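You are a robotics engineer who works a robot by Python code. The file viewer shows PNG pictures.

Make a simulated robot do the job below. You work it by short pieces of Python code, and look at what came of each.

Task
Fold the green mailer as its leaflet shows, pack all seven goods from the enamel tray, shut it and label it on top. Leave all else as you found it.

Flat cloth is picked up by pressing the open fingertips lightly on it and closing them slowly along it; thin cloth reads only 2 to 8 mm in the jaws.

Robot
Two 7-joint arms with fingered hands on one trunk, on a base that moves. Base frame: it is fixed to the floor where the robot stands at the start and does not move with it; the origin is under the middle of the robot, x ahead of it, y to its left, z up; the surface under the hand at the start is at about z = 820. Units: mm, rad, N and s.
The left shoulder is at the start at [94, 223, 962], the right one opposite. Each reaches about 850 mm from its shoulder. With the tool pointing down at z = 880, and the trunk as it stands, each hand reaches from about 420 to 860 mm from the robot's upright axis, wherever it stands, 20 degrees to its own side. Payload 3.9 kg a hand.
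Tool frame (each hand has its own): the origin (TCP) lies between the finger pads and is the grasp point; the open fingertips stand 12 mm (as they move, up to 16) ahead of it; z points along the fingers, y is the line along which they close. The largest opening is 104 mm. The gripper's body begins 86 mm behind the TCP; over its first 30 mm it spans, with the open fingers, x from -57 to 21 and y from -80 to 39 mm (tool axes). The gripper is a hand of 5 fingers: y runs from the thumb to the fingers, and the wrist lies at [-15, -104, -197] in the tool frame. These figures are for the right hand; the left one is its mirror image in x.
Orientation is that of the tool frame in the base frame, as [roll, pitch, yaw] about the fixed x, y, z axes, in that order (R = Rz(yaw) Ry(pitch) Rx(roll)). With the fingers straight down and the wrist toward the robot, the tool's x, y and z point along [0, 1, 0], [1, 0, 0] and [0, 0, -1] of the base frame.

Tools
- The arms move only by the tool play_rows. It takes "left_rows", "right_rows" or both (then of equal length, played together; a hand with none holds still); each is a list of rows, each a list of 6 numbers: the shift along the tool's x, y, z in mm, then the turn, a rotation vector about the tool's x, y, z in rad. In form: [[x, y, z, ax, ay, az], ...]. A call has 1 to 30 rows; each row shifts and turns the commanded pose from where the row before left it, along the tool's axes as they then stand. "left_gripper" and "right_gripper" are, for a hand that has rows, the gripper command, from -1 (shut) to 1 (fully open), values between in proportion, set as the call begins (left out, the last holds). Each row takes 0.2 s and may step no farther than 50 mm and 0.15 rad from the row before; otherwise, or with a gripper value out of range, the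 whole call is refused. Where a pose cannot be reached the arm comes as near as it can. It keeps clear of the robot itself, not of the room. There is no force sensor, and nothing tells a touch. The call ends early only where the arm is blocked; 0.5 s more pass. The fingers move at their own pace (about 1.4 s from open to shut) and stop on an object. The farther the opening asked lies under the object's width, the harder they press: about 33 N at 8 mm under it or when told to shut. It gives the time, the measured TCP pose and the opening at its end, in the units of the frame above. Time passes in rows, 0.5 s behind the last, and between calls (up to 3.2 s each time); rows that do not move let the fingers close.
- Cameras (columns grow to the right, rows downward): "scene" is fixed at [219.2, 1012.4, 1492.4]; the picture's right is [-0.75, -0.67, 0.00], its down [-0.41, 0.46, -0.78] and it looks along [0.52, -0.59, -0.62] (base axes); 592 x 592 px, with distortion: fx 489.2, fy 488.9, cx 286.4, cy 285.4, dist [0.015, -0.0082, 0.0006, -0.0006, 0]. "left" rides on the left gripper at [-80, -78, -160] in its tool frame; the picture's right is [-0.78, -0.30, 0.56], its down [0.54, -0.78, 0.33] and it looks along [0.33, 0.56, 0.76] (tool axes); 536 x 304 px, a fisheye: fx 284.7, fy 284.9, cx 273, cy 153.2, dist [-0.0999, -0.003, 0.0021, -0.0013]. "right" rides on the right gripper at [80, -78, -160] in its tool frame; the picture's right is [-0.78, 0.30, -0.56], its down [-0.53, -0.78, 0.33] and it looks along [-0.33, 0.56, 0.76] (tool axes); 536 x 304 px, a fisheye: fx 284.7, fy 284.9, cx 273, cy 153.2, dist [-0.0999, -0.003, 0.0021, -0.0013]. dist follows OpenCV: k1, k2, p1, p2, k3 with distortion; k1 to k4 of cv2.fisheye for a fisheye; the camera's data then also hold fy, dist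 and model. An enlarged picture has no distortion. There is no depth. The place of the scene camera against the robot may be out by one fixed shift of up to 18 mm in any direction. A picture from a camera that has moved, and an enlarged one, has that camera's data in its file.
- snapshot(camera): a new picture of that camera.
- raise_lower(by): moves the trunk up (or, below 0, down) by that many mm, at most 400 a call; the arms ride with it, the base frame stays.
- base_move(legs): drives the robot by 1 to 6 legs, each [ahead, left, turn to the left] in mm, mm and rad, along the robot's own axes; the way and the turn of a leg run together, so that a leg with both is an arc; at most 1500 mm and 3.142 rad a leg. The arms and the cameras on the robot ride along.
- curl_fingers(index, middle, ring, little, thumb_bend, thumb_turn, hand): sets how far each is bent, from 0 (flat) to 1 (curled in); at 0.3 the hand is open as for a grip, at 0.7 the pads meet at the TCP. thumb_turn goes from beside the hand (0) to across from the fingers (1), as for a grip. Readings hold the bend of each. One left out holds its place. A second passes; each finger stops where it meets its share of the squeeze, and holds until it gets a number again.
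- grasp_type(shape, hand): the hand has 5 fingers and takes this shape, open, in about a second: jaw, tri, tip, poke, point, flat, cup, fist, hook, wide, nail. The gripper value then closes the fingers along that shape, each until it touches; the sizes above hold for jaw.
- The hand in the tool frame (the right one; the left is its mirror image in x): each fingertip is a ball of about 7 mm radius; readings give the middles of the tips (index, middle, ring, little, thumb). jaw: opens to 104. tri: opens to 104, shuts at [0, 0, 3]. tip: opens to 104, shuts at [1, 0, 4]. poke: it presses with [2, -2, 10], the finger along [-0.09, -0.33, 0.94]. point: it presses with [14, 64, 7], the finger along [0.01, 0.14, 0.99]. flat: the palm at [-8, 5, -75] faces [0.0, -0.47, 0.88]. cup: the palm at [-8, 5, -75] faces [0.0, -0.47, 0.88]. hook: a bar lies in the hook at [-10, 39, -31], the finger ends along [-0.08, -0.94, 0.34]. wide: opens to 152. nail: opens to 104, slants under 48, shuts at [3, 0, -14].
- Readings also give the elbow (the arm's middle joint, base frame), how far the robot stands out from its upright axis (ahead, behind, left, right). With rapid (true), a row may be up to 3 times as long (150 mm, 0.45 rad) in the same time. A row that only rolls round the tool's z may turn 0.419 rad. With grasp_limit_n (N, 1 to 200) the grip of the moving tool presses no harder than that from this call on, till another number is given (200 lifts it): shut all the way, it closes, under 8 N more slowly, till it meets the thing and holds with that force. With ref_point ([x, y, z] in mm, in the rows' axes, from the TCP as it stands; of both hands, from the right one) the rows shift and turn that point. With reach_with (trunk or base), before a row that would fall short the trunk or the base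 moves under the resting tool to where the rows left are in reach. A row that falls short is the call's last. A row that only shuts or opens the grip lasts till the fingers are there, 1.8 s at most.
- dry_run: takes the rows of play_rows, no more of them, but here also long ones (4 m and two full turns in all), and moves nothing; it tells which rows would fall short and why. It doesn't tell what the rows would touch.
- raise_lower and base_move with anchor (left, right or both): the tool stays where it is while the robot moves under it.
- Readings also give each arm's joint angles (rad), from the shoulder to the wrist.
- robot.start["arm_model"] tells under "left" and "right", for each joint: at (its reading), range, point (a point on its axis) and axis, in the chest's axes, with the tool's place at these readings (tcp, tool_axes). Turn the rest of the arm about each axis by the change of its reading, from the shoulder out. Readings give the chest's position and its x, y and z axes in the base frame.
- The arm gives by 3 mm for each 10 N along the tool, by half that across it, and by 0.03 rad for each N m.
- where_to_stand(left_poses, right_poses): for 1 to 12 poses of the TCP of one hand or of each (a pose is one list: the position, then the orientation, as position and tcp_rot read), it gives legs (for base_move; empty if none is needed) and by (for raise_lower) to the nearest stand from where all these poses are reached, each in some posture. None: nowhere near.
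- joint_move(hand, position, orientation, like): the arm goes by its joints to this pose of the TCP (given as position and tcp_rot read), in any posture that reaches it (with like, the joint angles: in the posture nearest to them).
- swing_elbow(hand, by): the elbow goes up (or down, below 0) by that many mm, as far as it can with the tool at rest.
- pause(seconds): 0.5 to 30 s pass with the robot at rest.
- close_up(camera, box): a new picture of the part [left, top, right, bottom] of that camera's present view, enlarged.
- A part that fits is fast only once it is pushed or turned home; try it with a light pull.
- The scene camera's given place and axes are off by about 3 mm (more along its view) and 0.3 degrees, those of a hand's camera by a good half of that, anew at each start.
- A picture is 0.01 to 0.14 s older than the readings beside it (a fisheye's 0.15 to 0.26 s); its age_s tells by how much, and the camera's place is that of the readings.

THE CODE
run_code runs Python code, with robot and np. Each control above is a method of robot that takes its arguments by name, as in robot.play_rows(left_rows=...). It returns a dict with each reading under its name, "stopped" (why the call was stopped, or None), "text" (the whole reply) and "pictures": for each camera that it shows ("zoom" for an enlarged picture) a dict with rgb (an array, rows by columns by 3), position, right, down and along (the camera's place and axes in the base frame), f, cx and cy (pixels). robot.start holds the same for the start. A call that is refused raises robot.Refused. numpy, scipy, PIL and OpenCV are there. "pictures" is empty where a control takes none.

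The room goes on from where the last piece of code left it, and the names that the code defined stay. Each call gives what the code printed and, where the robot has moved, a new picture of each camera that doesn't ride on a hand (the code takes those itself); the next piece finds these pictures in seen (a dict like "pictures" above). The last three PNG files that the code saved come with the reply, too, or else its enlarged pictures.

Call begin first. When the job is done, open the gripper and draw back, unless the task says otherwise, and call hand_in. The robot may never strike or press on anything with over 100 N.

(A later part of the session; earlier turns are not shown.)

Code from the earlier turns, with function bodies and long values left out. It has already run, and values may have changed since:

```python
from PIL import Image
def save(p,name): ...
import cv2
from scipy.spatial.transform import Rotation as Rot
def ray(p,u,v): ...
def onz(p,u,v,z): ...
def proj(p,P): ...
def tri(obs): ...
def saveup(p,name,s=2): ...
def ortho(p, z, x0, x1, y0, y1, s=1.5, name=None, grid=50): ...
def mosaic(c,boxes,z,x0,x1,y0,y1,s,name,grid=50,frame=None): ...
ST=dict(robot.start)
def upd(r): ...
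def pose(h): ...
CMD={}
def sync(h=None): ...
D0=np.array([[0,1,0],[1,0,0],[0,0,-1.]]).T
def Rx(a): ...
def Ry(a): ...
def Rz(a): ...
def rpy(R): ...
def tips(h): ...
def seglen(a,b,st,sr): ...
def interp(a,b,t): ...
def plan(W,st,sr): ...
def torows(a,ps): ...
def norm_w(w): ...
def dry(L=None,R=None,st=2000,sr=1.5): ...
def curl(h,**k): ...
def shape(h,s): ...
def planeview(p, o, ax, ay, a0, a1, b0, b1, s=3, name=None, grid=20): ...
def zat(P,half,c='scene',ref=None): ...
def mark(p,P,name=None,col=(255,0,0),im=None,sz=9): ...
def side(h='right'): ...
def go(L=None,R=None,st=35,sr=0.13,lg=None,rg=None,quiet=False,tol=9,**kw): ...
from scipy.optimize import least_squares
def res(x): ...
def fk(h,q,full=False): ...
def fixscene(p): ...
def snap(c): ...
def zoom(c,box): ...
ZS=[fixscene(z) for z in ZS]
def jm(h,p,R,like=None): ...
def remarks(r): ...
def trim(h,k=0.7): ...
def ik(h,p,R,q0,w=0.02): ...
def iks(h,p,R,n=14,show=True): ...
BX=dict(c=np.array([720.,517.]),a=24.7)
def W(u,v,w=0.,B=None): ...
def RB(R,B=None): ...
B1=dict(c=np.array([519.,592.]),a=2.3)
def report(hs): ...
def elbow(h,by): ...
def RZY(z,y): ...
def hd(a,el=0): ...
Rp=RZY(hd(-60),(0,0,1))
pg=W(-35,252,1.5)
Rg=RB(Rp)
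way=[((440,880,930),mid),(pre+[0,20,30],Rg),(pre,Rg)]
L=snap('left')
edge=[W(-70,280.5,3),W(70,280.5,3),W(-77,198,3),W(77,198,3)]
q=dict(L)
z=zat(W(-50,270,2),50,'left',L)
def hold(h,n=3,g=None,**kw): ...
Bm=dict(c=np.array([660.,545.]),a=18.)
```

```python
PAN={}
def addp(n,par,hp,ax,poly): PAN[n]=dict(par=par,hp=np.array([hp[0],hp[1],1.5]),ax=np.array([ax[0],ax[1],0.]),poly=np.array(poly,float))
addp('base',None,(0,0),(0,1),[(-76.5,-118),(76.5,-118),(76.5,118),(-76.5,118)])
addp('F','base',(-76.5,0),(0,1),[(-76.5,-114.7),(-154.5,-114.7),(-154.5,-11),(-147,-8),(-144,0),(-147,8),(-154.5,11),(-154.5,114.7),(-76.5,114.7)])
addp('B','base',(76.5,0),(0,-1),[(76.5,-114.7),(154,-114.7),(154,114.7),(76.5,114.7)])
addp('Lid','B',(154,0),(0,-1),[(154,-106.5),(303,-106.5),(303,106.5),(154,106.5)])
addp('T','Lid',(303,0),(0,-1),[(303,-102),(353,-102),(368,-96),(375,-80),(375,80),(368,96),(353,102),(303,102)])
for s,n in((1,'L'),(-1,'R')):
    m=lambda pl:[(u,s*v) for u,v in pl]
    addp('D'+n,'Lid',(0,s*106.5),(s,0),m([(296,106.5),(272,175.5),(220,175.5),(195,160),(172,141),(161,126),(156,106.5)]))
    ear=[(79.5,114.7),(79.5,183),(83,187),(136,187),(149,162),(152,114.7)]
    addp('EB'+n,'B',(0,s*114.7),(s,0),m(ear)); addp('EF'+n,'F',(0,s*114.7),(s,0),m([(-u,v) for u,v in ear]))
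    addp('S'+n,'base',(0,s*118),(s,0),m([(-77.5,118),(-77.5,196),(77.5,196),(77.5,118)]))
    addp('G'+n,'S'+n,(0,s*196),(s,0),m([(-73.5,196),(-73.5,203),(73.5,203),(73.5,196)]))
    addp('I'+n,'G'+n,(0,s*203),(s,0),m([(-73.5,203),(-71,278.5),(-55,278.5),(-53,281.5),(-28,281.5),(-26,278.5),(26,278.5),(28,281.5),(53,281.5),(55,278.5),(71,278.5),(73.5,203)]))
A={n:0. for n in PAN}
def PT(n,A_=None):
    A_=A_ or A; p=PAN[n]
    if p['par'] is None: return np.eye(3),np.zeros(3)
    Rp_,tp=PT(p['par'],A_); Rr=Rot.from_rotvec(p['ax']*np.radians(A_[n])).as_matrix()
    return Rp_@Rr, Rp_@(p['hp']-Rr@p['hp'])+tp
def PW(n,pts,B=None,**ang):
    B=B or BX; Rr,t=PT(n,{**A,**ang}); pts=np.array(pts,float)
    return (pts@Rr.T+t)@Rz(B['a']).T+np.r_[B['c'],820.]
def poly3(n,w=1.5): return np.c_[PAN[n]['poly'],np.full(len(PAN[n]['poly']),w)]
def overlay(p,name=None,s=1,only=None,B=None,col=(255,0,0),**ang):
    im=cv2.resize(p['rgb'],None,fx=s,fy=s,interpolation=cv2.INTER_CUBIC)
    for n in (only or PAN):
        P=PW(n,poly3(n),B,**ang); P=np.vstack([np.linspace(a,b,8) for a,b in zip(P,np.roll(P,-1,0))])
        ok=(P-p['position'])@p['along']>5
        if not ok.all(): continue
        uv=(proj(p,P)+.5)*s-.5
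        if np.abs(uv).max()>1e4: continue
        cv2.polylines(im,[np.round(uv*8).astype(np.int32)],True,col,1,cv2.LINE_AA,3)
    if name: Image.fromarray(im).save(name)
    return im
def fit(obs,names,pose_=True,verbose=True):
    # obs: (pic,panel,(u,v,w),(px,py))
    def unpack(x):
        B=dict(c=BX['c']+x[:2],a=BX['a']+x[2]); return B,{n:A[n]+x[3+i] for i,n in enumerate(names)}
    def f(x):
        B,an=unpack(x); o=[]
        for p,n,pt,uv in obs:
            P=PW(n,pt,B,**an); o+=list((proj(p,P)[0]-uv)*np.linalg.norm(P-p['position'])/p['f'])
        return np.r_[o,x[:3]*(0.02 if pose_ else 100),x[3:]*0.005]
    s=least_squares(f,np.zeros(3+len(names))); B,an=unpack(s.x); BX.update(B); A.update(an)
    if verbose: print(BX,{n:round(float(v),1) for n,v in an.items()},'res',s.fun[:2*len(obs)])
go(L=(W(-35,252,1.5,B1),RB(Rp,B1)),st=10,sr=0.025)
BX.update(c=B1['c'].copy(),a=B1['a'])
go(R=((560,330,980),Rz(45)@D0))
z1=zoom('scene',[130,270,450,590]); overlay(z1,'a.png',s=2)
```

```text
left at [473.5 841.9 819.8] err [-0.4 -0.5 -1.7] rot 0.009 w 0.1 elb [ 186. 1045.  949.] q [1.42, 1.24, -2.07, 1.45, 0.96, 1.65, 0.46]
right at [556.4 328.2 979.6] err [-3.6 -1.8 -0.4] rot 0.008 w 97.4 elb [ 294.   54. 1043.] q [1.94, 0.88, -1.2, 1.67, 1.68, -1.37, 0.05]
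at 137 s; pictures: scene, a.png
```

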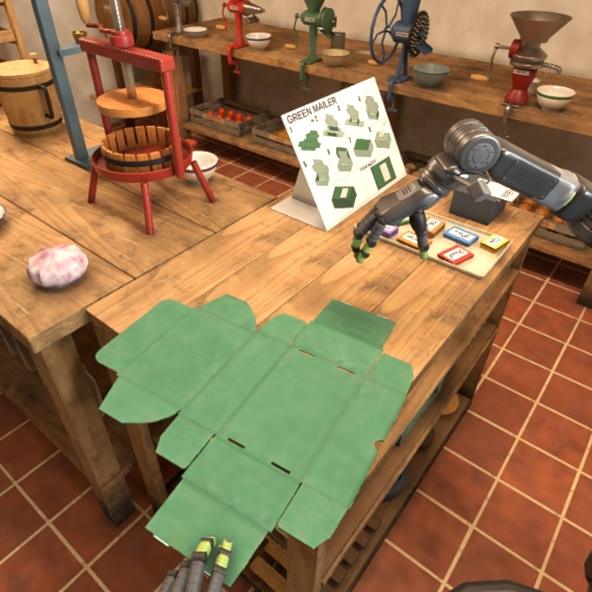

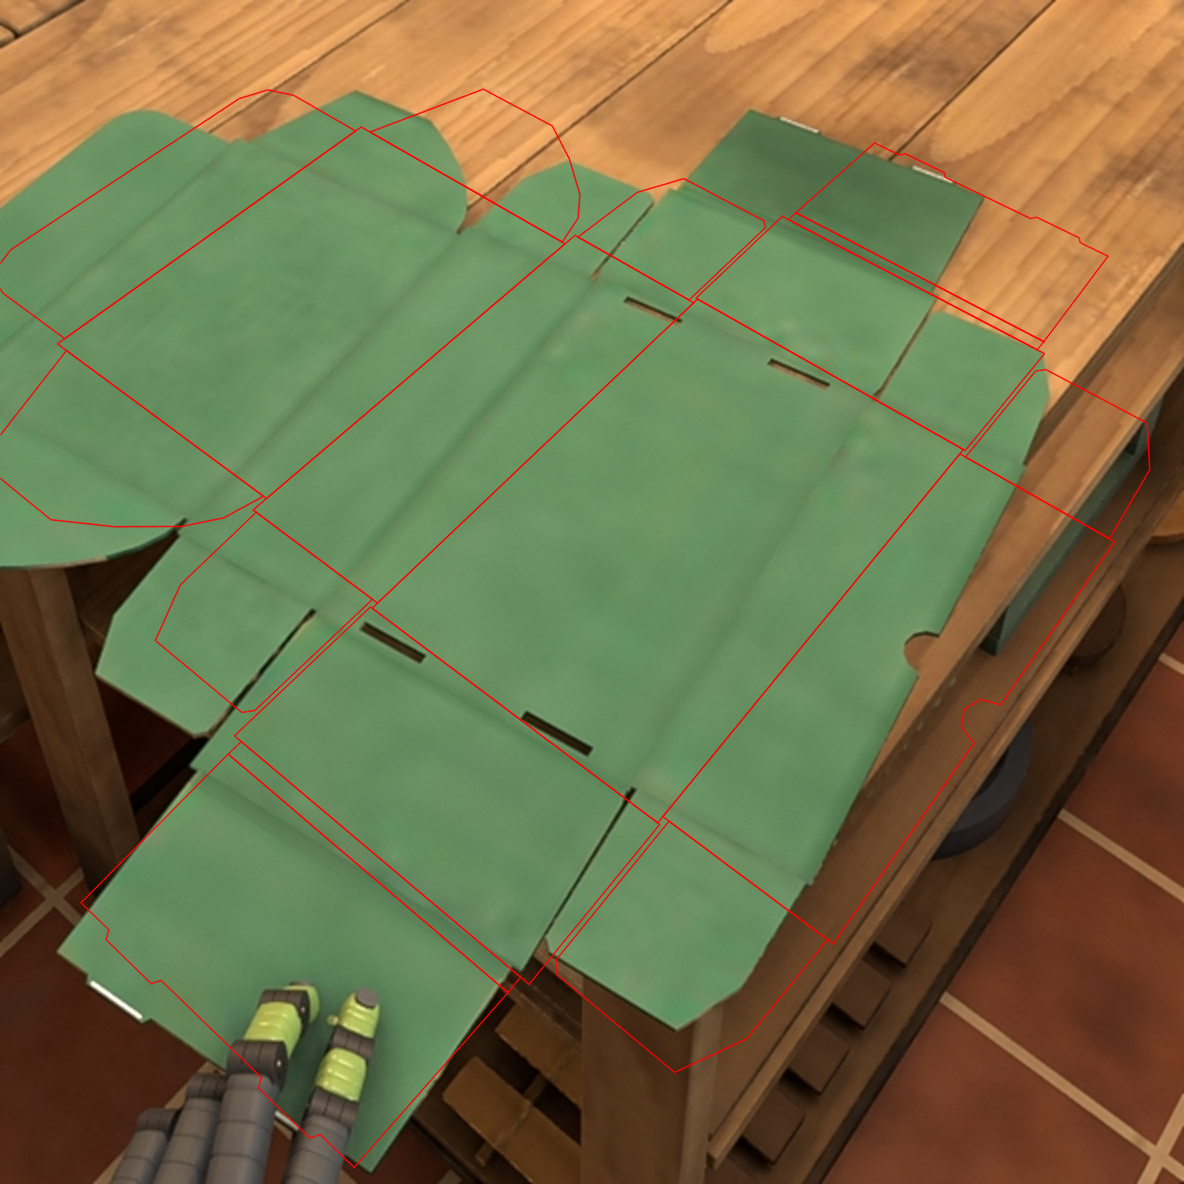

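```python
h2=lambda u,v:((u+.5)/2-.5,(v+.5)/2-.5)
fit([(z1,'base',(40.5,111.3,3),h2(393,642)),(z1,'base',(-40.5,111.3,3),h2(557,733)),(z1,'base',(40.5,-111.3,3),h2(654,309)),(z1,'base',(-40.5,-111.3,3),h2(799,372)),
 (z1,'base',(71,-278.5,3),h2(750,110)),(z1,'base',(272,-175.5,3),h2(356,91)),(z1,'base',(-136,187,3),h2(677,1026))],[])
overlay(z1,'a.png',s=2)
def TB(P):
    P=np.array(P); return (P[...,:2]-[420,680])@Rz(2.3)[:2,:2]
for n,pt in [('B',(76.5,114.7)),('B',(154,114.7)),('F',(-76.5,114.7)),('F',(-154.5,114.7)),('F',(-154.5,0)),('F',(-154.5,-114.7))]:
    print(n,pt,TB(PW(n,pt+(0,))))
```

```text
{'c': array([551.1, 602. ]), 'a': np.float64(10.2841301295447)} {} res [ 0.3 -0.4  0.5 -0.4 -0.7  0.9 -0.1  1.  -0.6 -1.   0.6 -0.6 -0.1  0.6]
B (76.5, 114.7) [187.7  41. ]
B (154, 114.7) [264.4  51.8]
F (-76.5, 114.7) [36.2 19.8]
F (-154.5, 114.7) [-41.1   9. ]
F (-154.5, 0) [ -25.2 -104.6]
F (-154.5, -114.7) [  -9.2 -218.2]
at 137 s; pictures: a.png
```

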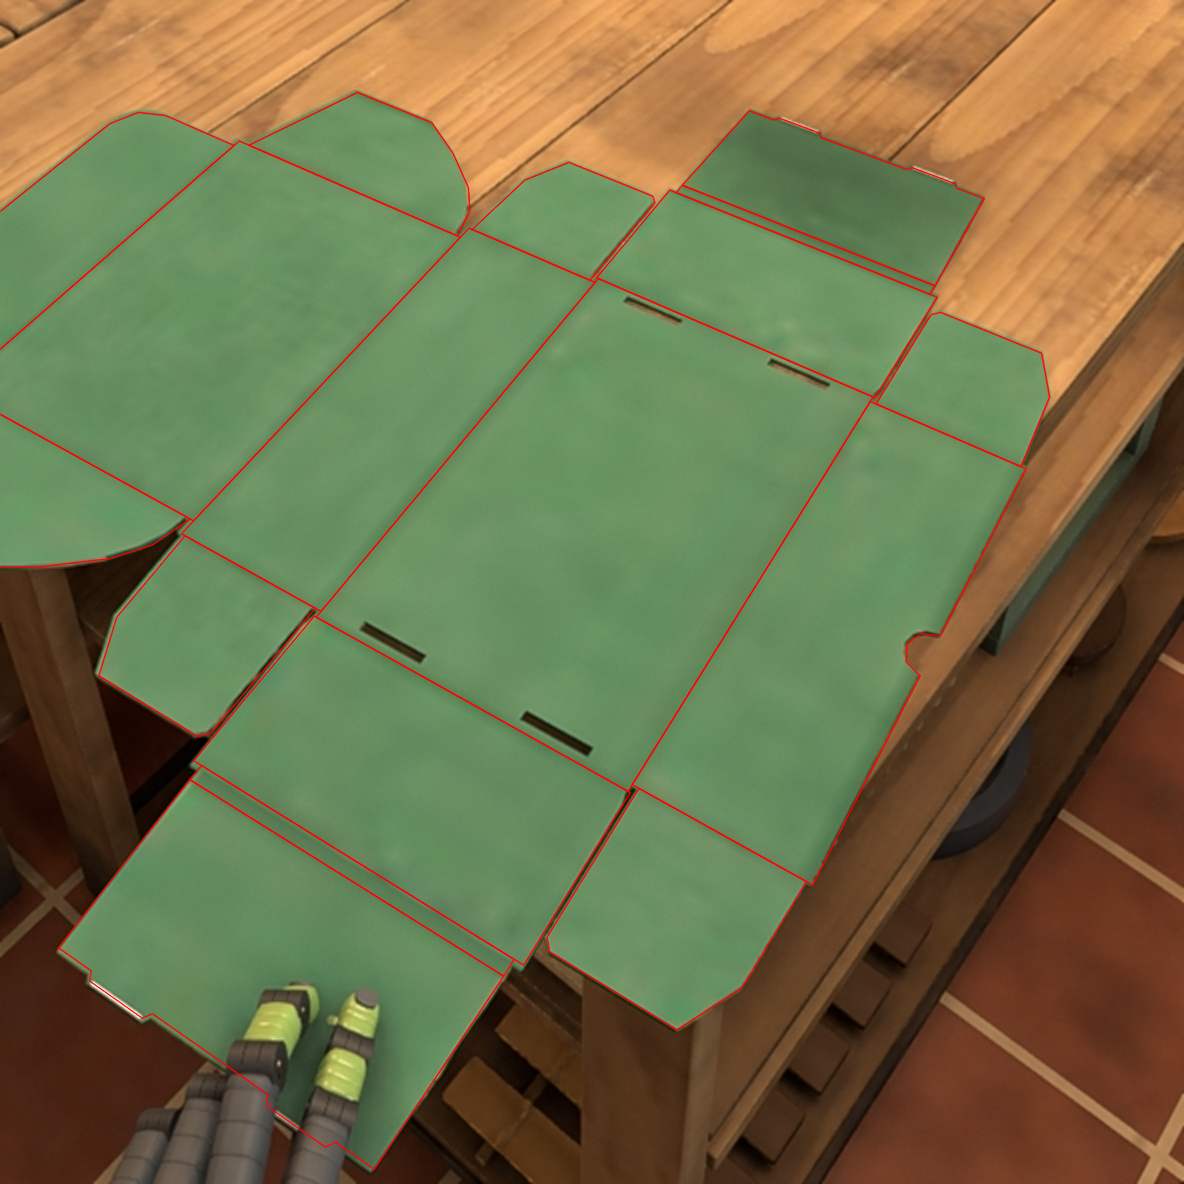

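```python
hold('left',4,0.2)
p,R=CMD['left']
go(L=[(p-R[:,2]*70,R),((400,930,920),Rz(-40)@Ry(-60)@D0)])
r=upd(robot.base_move(legs=[[-110,0,0]])); print(remarks(r),ST['robot x, y, heading']); sync()
shape('left','flat'); upd(robot.pause(seconds=1)); print(ST['left_fingertips'],ST['left_bend'])
DT=np.array([0,.74,.673]);NT=np.array([0,.673,-.74])
def Rflat(d,n=(0,0,1)):
    # d: finger direction, n: back of hand
    d=np.array(d,float);d/=np.linalg.norm(d);n=np.array(n,float);n=n-d*(n@d);n/=np.linalg.norm(n)
    Tt=np.stack([DT,NT,np.cross(DT,NT)],1); M=np.stack([d,n,np.cross(d,n)],1)@np.linalg.inv(Tt)
    return Rot.from_matrix(M).as_matrix()
def at(P,R,tip): return (np.array(P,float)-R@np.array(tip,float),R)
TL=np.array(ST['left_fingertips'][1])
def fpath(th,v=55,r=62):
    el=np.interp(th,[0,60,120],[-10,-30,-45])
    R=RB(Rflat(hd(-35,el)))
    return at(PW('F',(-76.5-r,v,-7),F=th),R,TL)
Rhold=RB(Rz(65)@D0); Phold=lambda w:(W(25,-50,w),Rhold)
dry(R=[Phold(60),Phold(10)])
a=fpath(-14); pre=(a[0]-Rz(BX['a'])@hd(-35)*50,a[1])
dry(L=[pre]+[fpath(t) for t in range(-14,130,20)])
```

```text
left at [400.5 929.6 920.2] err [ 0.5 -0.4  0.2] rot 0.006 w 61.8 elb [ -43. 1042. 1041.] q [1.51, 2.03, -1.64, 1.97, 0.49, 0.89, 0.98]
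[] [-112.1, 519.5, -0.002]
[[-10.9, 96.4, -24.1], [9.6, 105.7, -18.5], [32.7, 97.9, -23.0], [54.8, 74.6, -35.6], [-40.1, 57.0, -46.4]] [0.0, 0.0, 0.0, 0.01, 0.7, 0.0]
every row is in reach
right fingertips at the last pose, as now bent (base frame): [[594.0, 612.0, 827.0], [611.0, 610.0, 826.0], [627.0, 606.0, 830.0], [641.0, 599.0, 849.0], [570.0, 497.0, 829.0]]
left hand would fall short: row 1, 4, 5, 6, 7, 8, 9 (row 1: joint 4 at its end (1 is at the shoulder); short by 91.0 mm and 0.157 rad; another posture of the arm reaches the last pose; with reach_with the robot looks for a place from which the rows are in reach)
left fingertips at the last pose, as now bent (base frame): [[478.0, 632.0, 883.0], [496.0, 647.0, 877.0], [499.0, 672.0, 883.0], [487.0, 701.0, 896.0], [432.0, 622.0, 908.0]]
at 148 s; pictures: scene
```

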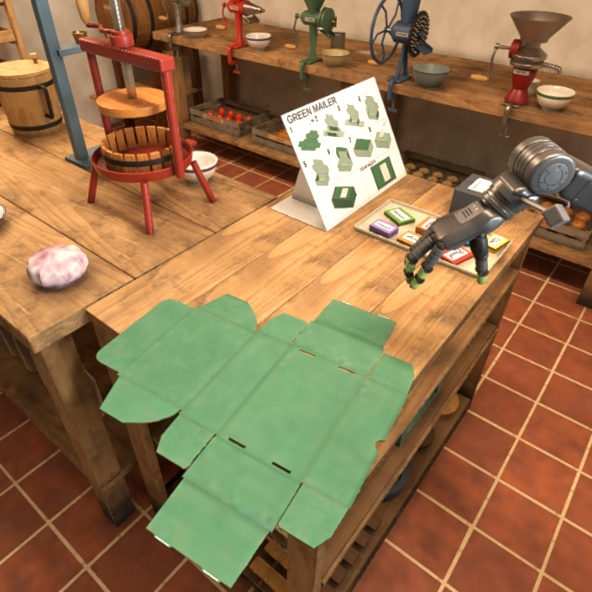

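```python
L=snap('left'); saveup(L,'a.png')
print(L['position'],L['along'])
# turn the left camera to look behind/left of the robot
def camR(h,along,up=(0,0,1)):
    s=-1 if h=='left' else 1
    ca=np.array([-.33*s,.56,.76]);cd=np.array([-.535*s,-.78,.33]);ca/=np.linalg.norm(ca);cd-=ca*(cd@ca);cd/=np.linalg.norm(cd)
    a=np.array(along,float);a/=np.linalg.norm(a);d=-np.array(up,float);d-=a*(d@a);d/=np.linalg.norm(d)
    return np.stack([a,d,np.cross(a,d)],1)@np.stack([ca,cd,np.cross(ca,cd)],0)
Rl=Rz(110)@D0
dry(L=[((250,1000,1000),Rz(30)@D0),((0,1150,1000),Rl)])
```

```text
[102.4 983.  932.5] [ 0.9 -0.3  0.1]
left hand would fall short: row 2, 3 (row 2: joint 2, 7 at its end (1 is at the shoulder); short by 34.0 mm and 0.471 rad; another posture of the arm reaches the last pose; with reach_with the robot looks for a place from which the rows are in reach)
left fingertips at the last pose, as now bent (base frame): [[-22.0, 1244.0, 1023.0], [-45.0, 1246.0, 1018.0], [-64.0, 1231.0, 1023.0], [-76.0, 1202.0, 1035.0], [19.0, 1217.0, 1046.0]]
at 150 s; pictures: scene, a.png
```

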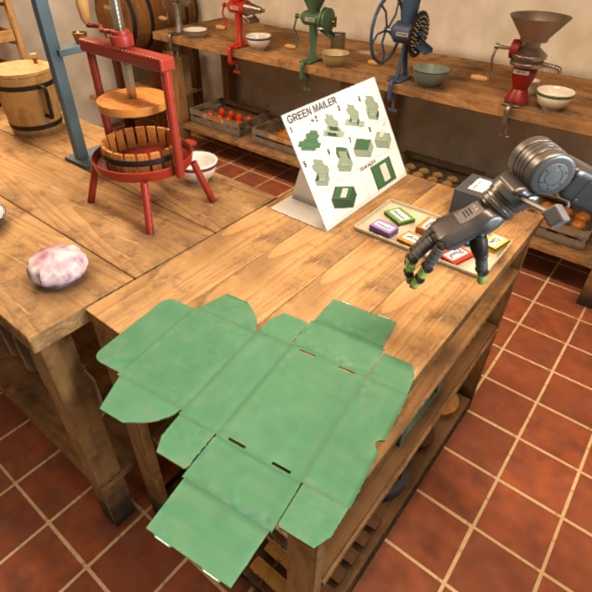

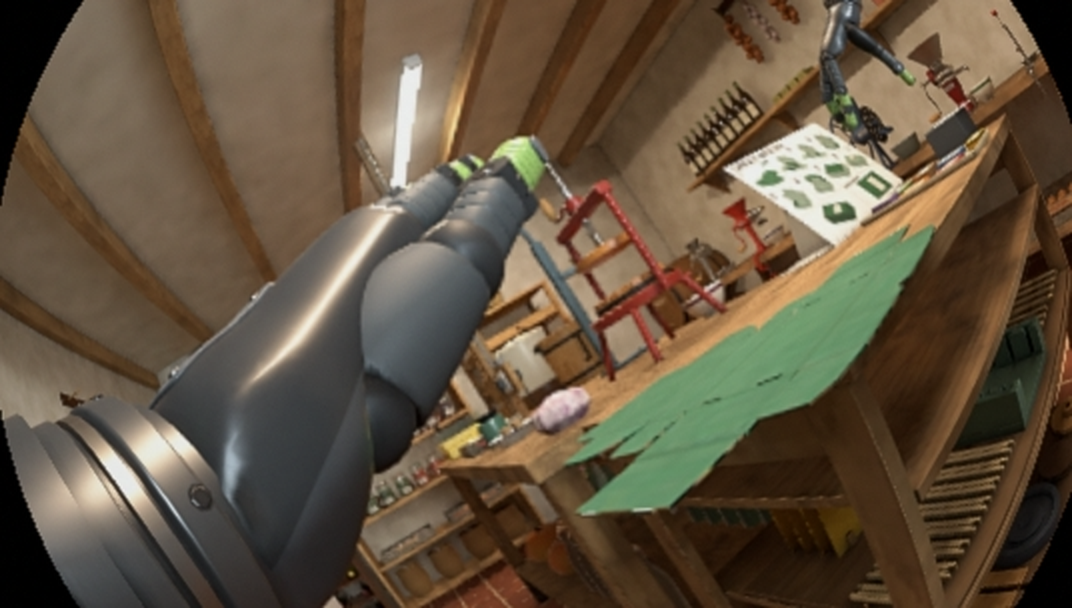

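```python
Rl=Rz(20)@Ry(60)@D0
o=iks('left',(60,1080,950),Rl,n=8)
dry(L=[((250,1000,980),Rz(10)@D0),((60,1080,950),Rl)])
```

```text
0.41 [2.2, 0.26, 1.41, 1.63, 0.79, 1.6, 1.56] [ 253.3  844.8 1122.5]
0.38 [2.17, 0.27, 1.38, 1.63, -2.32, -1.62, -1.61] [ 256.7  846.5 1112.8]
0.34 [2.11, 0.28, 1.34, 1.63, -2.27, -1.67, -1.65] [ 261.3  850.  1096.2]
0.06 [0.32, 2.51, -0.86, 1.63, -0.65, 1.5, 2.83] [ -41.7  947.8 1255.7]
left hand would fall short: row 1, 2 (row 1: joint 2, 7 at its end (1 is at the shoulder); short by 5.0 mm and 0.07 rad; another posture of the arm reaches the last pose; with reach_with the robot looks for a place from which the rows are in reach)
left fingertips at the last pose, as now bent (base frame): [[129.0, 1093.0, 878.0], [123.0, 1113.0, 867.0], [115.0, 1135.0, 877.0], [107.0, 1155.0, 902.0], [140.0, 1066.0, 924.0]]
at 152 s; pictures: scene
```

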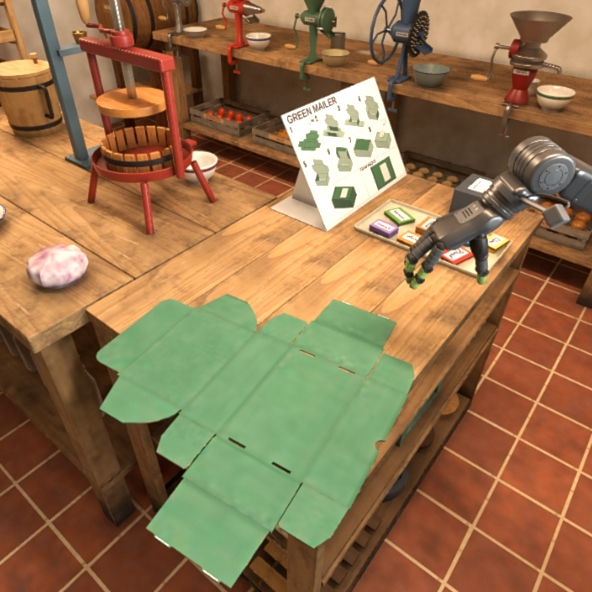

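```python
for Rl in [Rz(-20)@Ry(50)@D0,Rz(-40)@Ry(40)@D0,Rz(-70)@Ry(20)@D0]:
    dry(R=[((350,150,1000),D0),((120,0,950),Rl)])
```

```text
right hand would fall short: row 2 (row 2: joint 6 at its end (1 is at the shoulder); short by 134.0 mm and 0.454 rad; another posture of the arm reaches the last pose; with reach_with the robot looks for a place from which the rows are in reach)
right fingertips at the last pose, as now bent (base frame): [[153.0, -7.0, 904.0], [148.0, -23.0, 902.0], [146.0, -39.0, 904.0], [152.0, -59.0, 918.0], [82.0, 13.0, 995.0]]
every row is in reach
right fingertips at the last pose, as now bent (base frame): [[155.0, -23.0, 911.0], [144.0, -37.0, 909.0], [137.0, -51.0, 911.0], [134.0, -70.0, 928.0], [83.0, 29.0, 988.0]]
every row is in reach
right fingertips at the last pose, as now bent (base frame): [[142.0, -48.0, 927.0], [127.0, -55.0, 926.0], [113.0, -63.0, 929.0], [99.0, -72.0, 948.0], [100.0, 53.0, 969.0]]
at 154 s; pictures: scene
```

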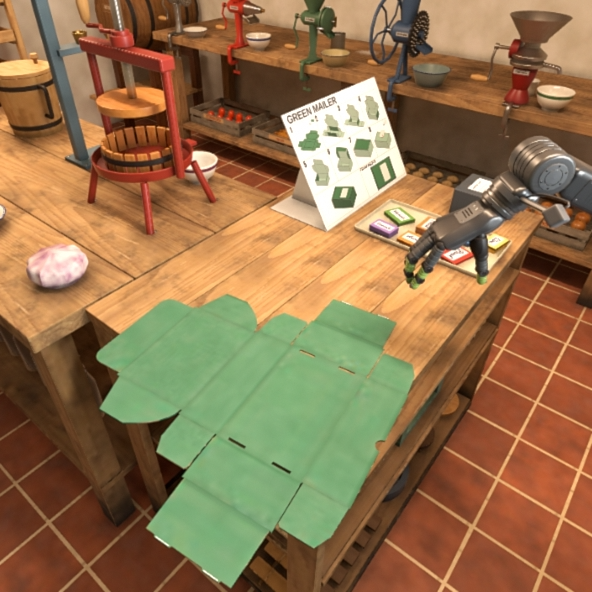

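```python
go(R=[((350,150,1000),D0),((120,0,950),Rz(-40)@Ry(40)@D0)])
R=snap('right'); saveup(R,'a.png'); ortho(R,0,-1500,700,-900,1200,s=0.4,name='b.png',grid=200)
go(R=[((350,150,1000),D0),((450,300,1000),Rz(40)@D0)])
```

```text
right at [116.4  -0.8 949.4] err [-3.6 -0.8 -0.6] rot 0.007 w 97.4 elb [-133.  -13. 1050.] q [1.51, 1.95, -0.84, 1.83, 1.84, -2.01, 0.68]
right at [450.9 298.6 999.2] err [ 0.9 -1.4 -0.8] rot 0.003 w 97.4 elb [ 115.   69. 1185.] q [-0.41, 2.33, 0.83, 1.62, 2.25, -0.93, -0.15]
at 165 s; pictures: scene, a.png, b.png
```

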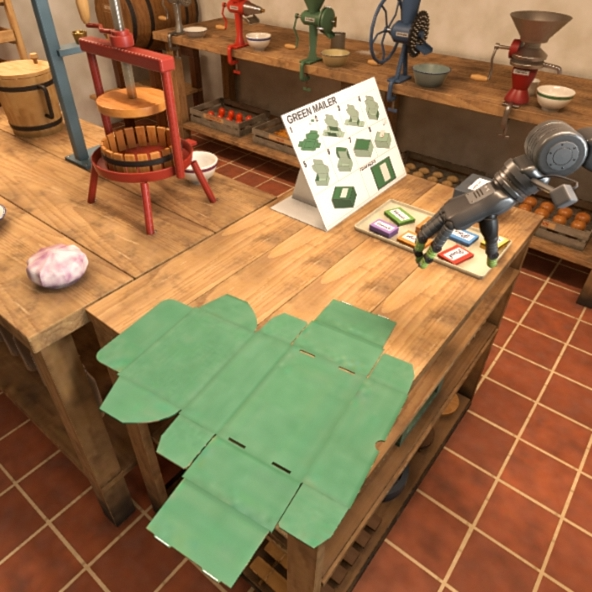

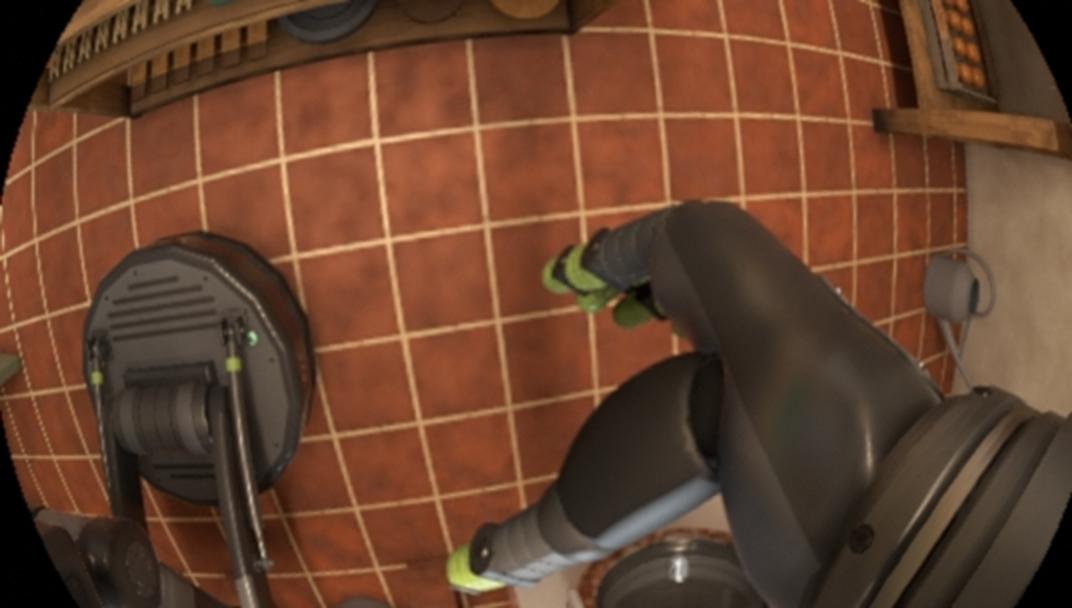

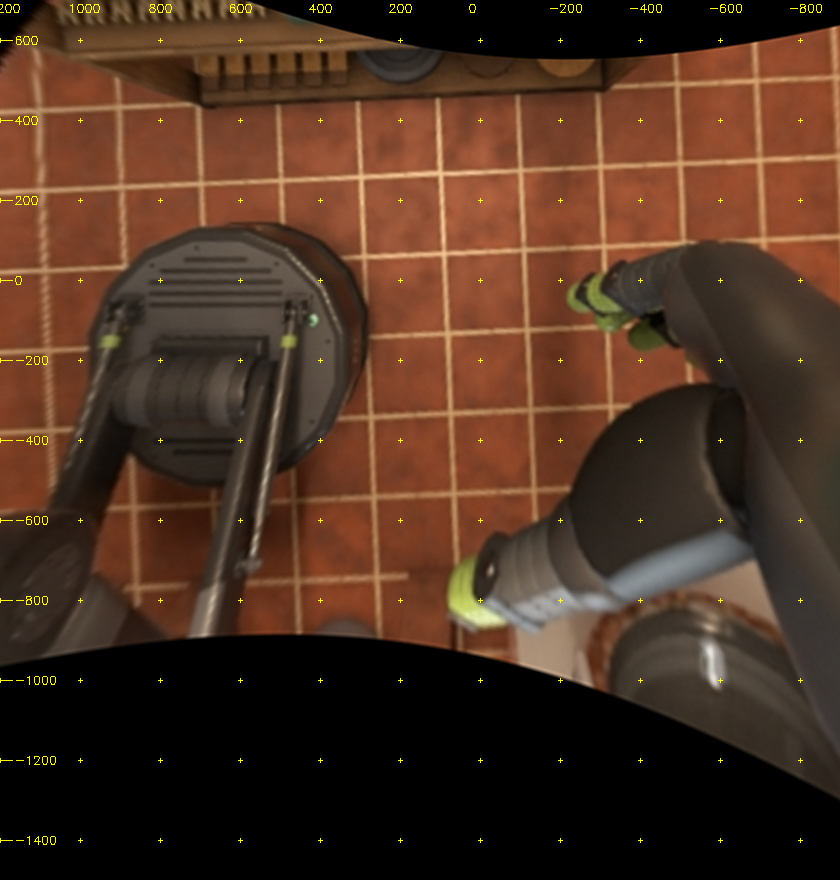

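```python
def base_to(x,y,h,anchor=None):
    X,Y,H=ST['robot x, y, heading']; d=np.array([x-X,y-Y]); dh=h-H
    # arc: chord = Rot(H+dh/2) * leg * sinc
    m=H+dh/2; k=np.sinc(dh/2/np.pi)
    leg=np.array([[np.cos(m),np.sin(m)],[-np.sin(m),np.cos(m)]])@d/k
    a=dict(legs=[[float(leg[0]),float(leg[1]),float(dh)]])
    if anchor:a['anchor']=anchor
    r=upd(robot.base_move(**a)); print(remarks(r),r['stopped'],ST['robot x, y, heading'])
    for hh in('left','right'):
        if anchor not in(hh,'both'): sync(hh)
base_to(-150,480,0.4)
print(pose('left')[0],pose('right')[0])
iks('right',*Phold(120),n=8)
print()
iks('left',*pre,n=8)
print()
iks('left',*fpath(120),n=8);
```

```text
[] None [-147.0, 478.4, 0.407]
[  56.8 1014.   921.4] [454.2 498.9 999.8]
0.58 [2.14, 0.5, -1.88, 0.78, -0.86, 1.18, 2.43] [ 324.2  283.7 1097.5]
0.47 [1.85, 0.48, -1.08, 0.78, -1.54, 1.43, 2.53] [ 337.   295.6 1029.2]
0.26 [1.66, 0.23, -0.2, 0.79, 0.8, -1.74, -0.73] [331.1 363.  977.5]

0.36 [0.27, 0.0, -0.2, 2.15, -2.48, 1.14, 2.59] [-136.1  722.   679.1]
0.36 [0.89, 0.78, -1.13, 2.15, 0.29, -0.58, 0.67] [-107.5  974.2  817.2]
0.36 [0.89, 0.78, -1.13, 2.15, 0.29, -0.58, 0.68] [-107.4  974.3  817.5]
0.36 [0.33, 0.23, -0.36, 2.15, 0.67, -0.99, -0.33] [-145.7  793.4  688.5]
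0.12 [0.76, 0.73, -0.97, 2.15, -2.74, 0.62, -2.66] [-119.3  955.4  790.6]
0.10 [0.79, 0.74, -1.01, 2.15, -2.76, 0.61, -2.61] [-116.3  960.7  797.4]
0.05 [0.86, 0.77, -1.08, 2.15, -2.81, 0.59, -2.52] [-110.9  969.3  809.7]

0.24 [1.96, 0.38, -1.6, 1.55, -1.64, 1.04, -2.76] [  75.3  928.9 1053.9]
0.23 [1.9, 0.38, -1.51, 1.55, -1.69, 1.1, -2.77] [  77.4  929.6 1037.5]
0.23 [1.3, 0.02, -0.57, 1.55, 0.73, -1.77, 0.03] [105.7 825.  860.8]
0.22 [1.81, 0.37, -1.39, 1.55, -1.77, 1.19, -2.78] [  80.8  928.  1012.5]
0.00 [1.21, -0.15, -0.36, 1.55, -2.64, 1.89, 3.0] [111.2 771.8 840.8]
0.00 [2.59, 0.03, -2.57, 1.54, -0.33, 0.38, 2.87] [  59.1  806.8 1224.7]
at 169 s; pictures: scene
```

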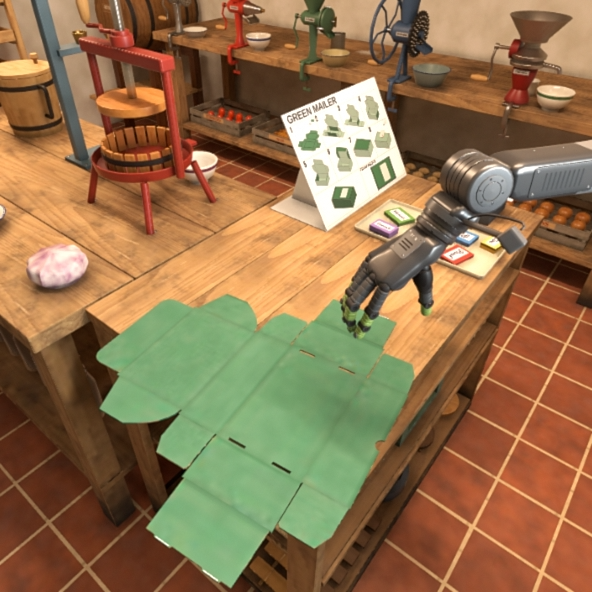

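```python
jm('right',*Phold(170),like=[1.9,0.45,-1.3,0.9,1.7,-1.3,-0.6])
jm('left',pre[0]+[-30,40,60],pre[1],like=[0.89,0.78,-1.13,2.15,0.29,-0.58,0.67])
go(R=Phold(25)); trim('right')
go(R=Phold(9.5),st=6)
go(L=pre); trim('left')
dry(L=[fpath(t) for t in range(-14,130,20)])
```

```text
[] None
[584.1 556.9 990.4] [1.948, 0.421, -1.04, 0.66, 1.576, -1.518, -0.641]
[] None
[256.9 718.4 786.9] [1.014, 0.991, -1.093, 2.32, 0.489, -0.595, 0.684]
right at [585.3 558.  843.3] err [ 0.7  0.7 -1.7] rot 0.003 w 97.4 elb [334. 274. 975.] q [1.66, 0.54, -1.07, 0.93, 1.57, -1.29, -0.61]
right at [584.9 558.  834.1] err [0.3 0.7 4.6] rot 0.006 w 97.3 elb [334. 274. 969.] q [1.64, 0.55, -1.07, 0.93, 1.57, -1.27, -0.62]
left at [287.7 677.2 726.1] err [ 0.5 -0.3 -0.1] rot 0.003 w 0.1 elb [-105.  974.  815.] q [0.89, 0.77, -1.12, 2.16, 0.29, -0.59, 0.67]
every row is in reach
left fingertips at the last pose, as now bent (base frame): [[478.0, 632.0, 882.0], [495.0, 647.0, 877.0], [498.0, 671.0, 882.0], [487.0, 700.0, 895.0], [431.0, 621.0, 907.0]]
at 183 s; pictures: scene
```

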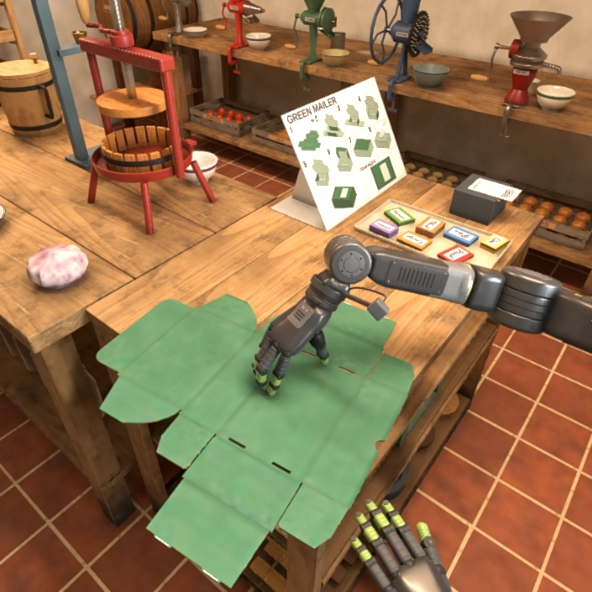

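```python
go(L=fpath(-14),st=15)
go(L=[fpath(t) for t in range(-6,51,8)],st=12); report(['right'])
z1=zoom('scene',[200,300,480,580]); overlay(z1,'a.png',s=1.6,F=50)
```

```text
left at [331.8 655.1 727.1] err [-0.8 -1.5  0.9] rot 0.009 w 0.1 elb [-62. 955. 807.] q [0.97, 0.64, -1.15, 2.02, 0.34, -0.61, 0.63]
left at [327.2 664.5 816.9] err [-1.2 -1.5 -0.4] rot 0.003 w 0.1 elb [ 10. 965. 894.] q [1.38, 0.58, -1.16, 2.05, 0.85, -1.07, 0.58]
right at [586.2 558.  838.6] err [1.6 0.7 9.1] rot 0.007 w 95.8 elb [334. 276. 969.] q [1.65, 0.54, -1.07, 0.92, 1.56, -1.28, -0.61]
at 190 s; pictures: scene, a.png
```

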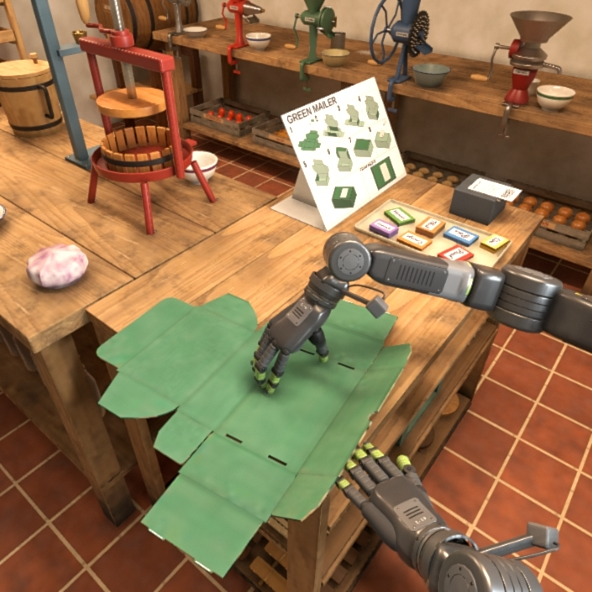

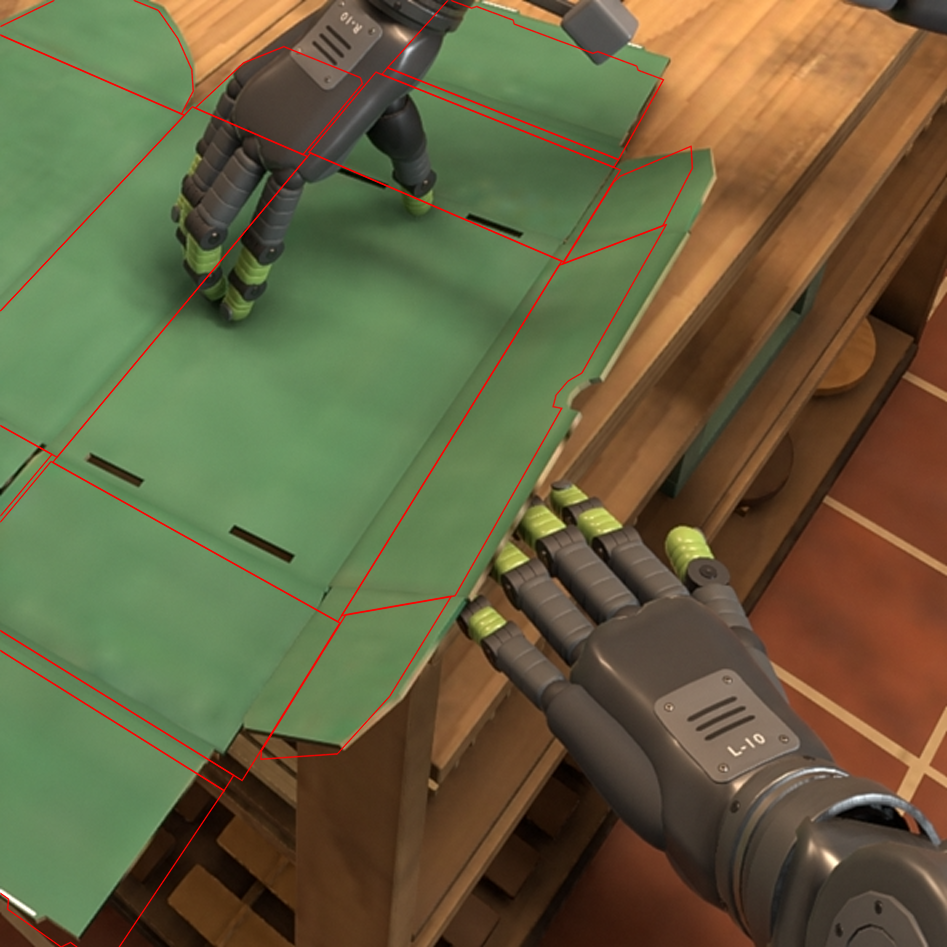

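```python
go(L=[fpath(t) for t in range(58,95,8)],st=10); report(['right']); print(tips('left'))
z1=zoom('scene',[200,300,480,580]); overlay(z1,'a.png',s=1.6,F=90)
R=snap('right'); overlay(R,'b.png',s=2,F=90)
```

```text
left at [358.8 674.9 855.5] err [-0.5 -0.7 -0.7] rot 0.007 w 0.1 elb [ 56. 946. 946.] q [1.59, 0.45, -1.17, 1.8, 1.13, -1.25, 0.46]
right at [586.7 558.8 836.2] err [2.1 1.5 6.7] rot 0.002 w 95.8 elb [338. 275. 972.] q [1.66, 0.55, -1.1, 0.93, 1.59, -1.26, -0.61]
[[439.9 625.6 886.9]
 [457.1 641.7 882.4]
 [462.1 662.4 890.3]
 [446.2 694.9 895.4]
 [390.5 616.2 906.1]]
at 195 s; pictures: scene, a.png, b.png
```

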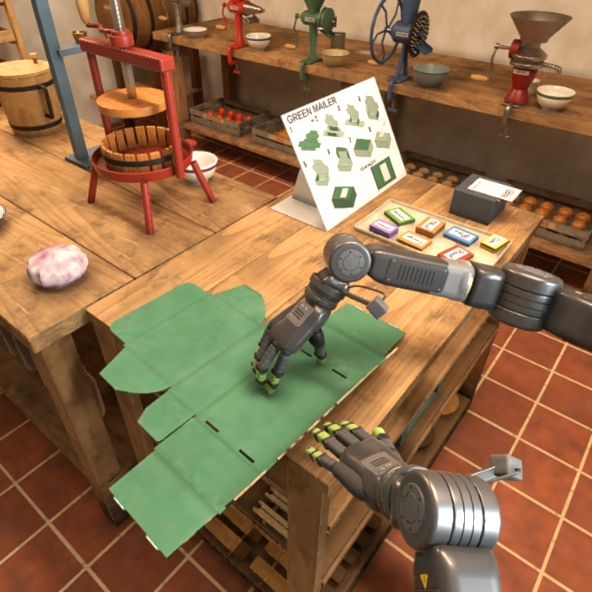

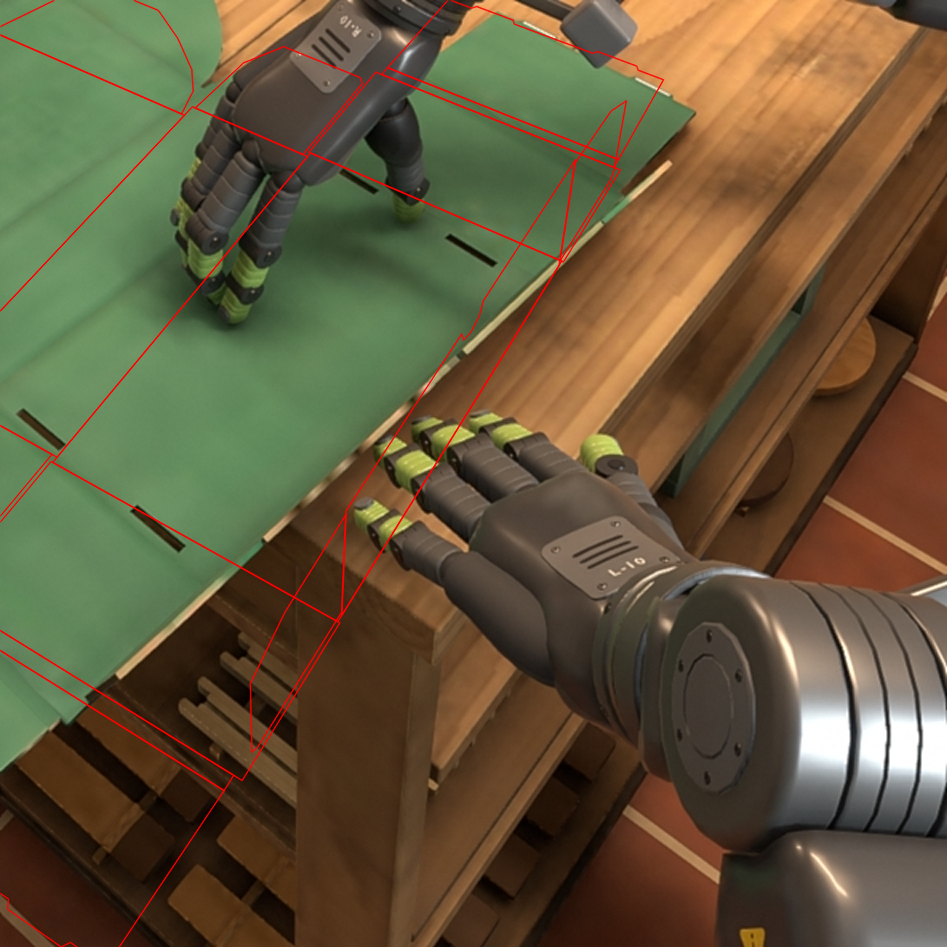

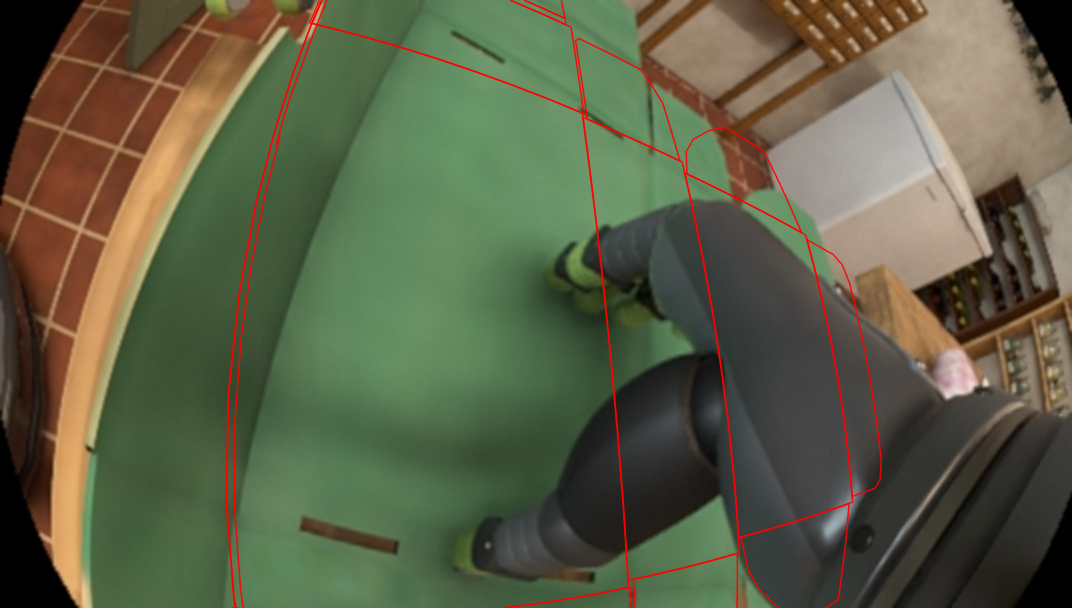

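```python
hs=lambda u,v,s:((u+.5)/s-.5,(v+.5)/s-.5)
A['F']=60
fit([(z1,'base',(40.5,111.3,3),hs(41,429,1.6)),(z1,'base',(-40.5,111.3,3),hs(158,528,1.6)),(z1,'base',(-40.5,-111.3,3),hs(471,250,1.6)),
 (z1,'base',(-71,-278.5,3),hs(695,114,1.6)),(R,'base',(-40.5,111.3,3),hs(478,47,2)),(R,'base',(-40.5,-111.3,3),hs(350,535,2)),(R,'F',(-153.5,-114.7,1.5),hs(91,449,2)),(z1,'F',(-153.5,114.7,1.5),hs(265,541,1.6))],['F'])
p,Rr=CMD['left']
go(L=(p+[-50,20,40],Rr),st=15); report(['right'])
z1=zoom('scene',[160,280,440,560]); overlay(z1,'a.png',s=1.6)
R=snap('right'); overlay(R,'b.png',s=2)
```

```text
{'c': array([577.4, 613.5]), 'a': np.float64(-1.8478380293514718)} {'F': 64.5} res [ 0.5  0.1  0.7  3.  -0.7  4.1 -0.8  5.5  0.   7.6  1.   3.2  3.3  3.8 -0.1  3.8]
left at [309.2 695.4 896.3] err [-0.1 -0.2  0.1] rot 0.005 w 0.1 elb [ 32. 975. 970.] q [1.64, 0.57, -1.09, 1.98, 1.23, -1.34, 0.5]
right at [585.4 557.2 833.9] err [ 0.8 -0.1  4.4] rot 0.013 w 99.9 elb [333. 271. 968.] q [1.65, 0.56, -1.1, 0.94, 1.6, -1.25, -0.62]
at 198 s; pictures: scene, a.png, b.png
```

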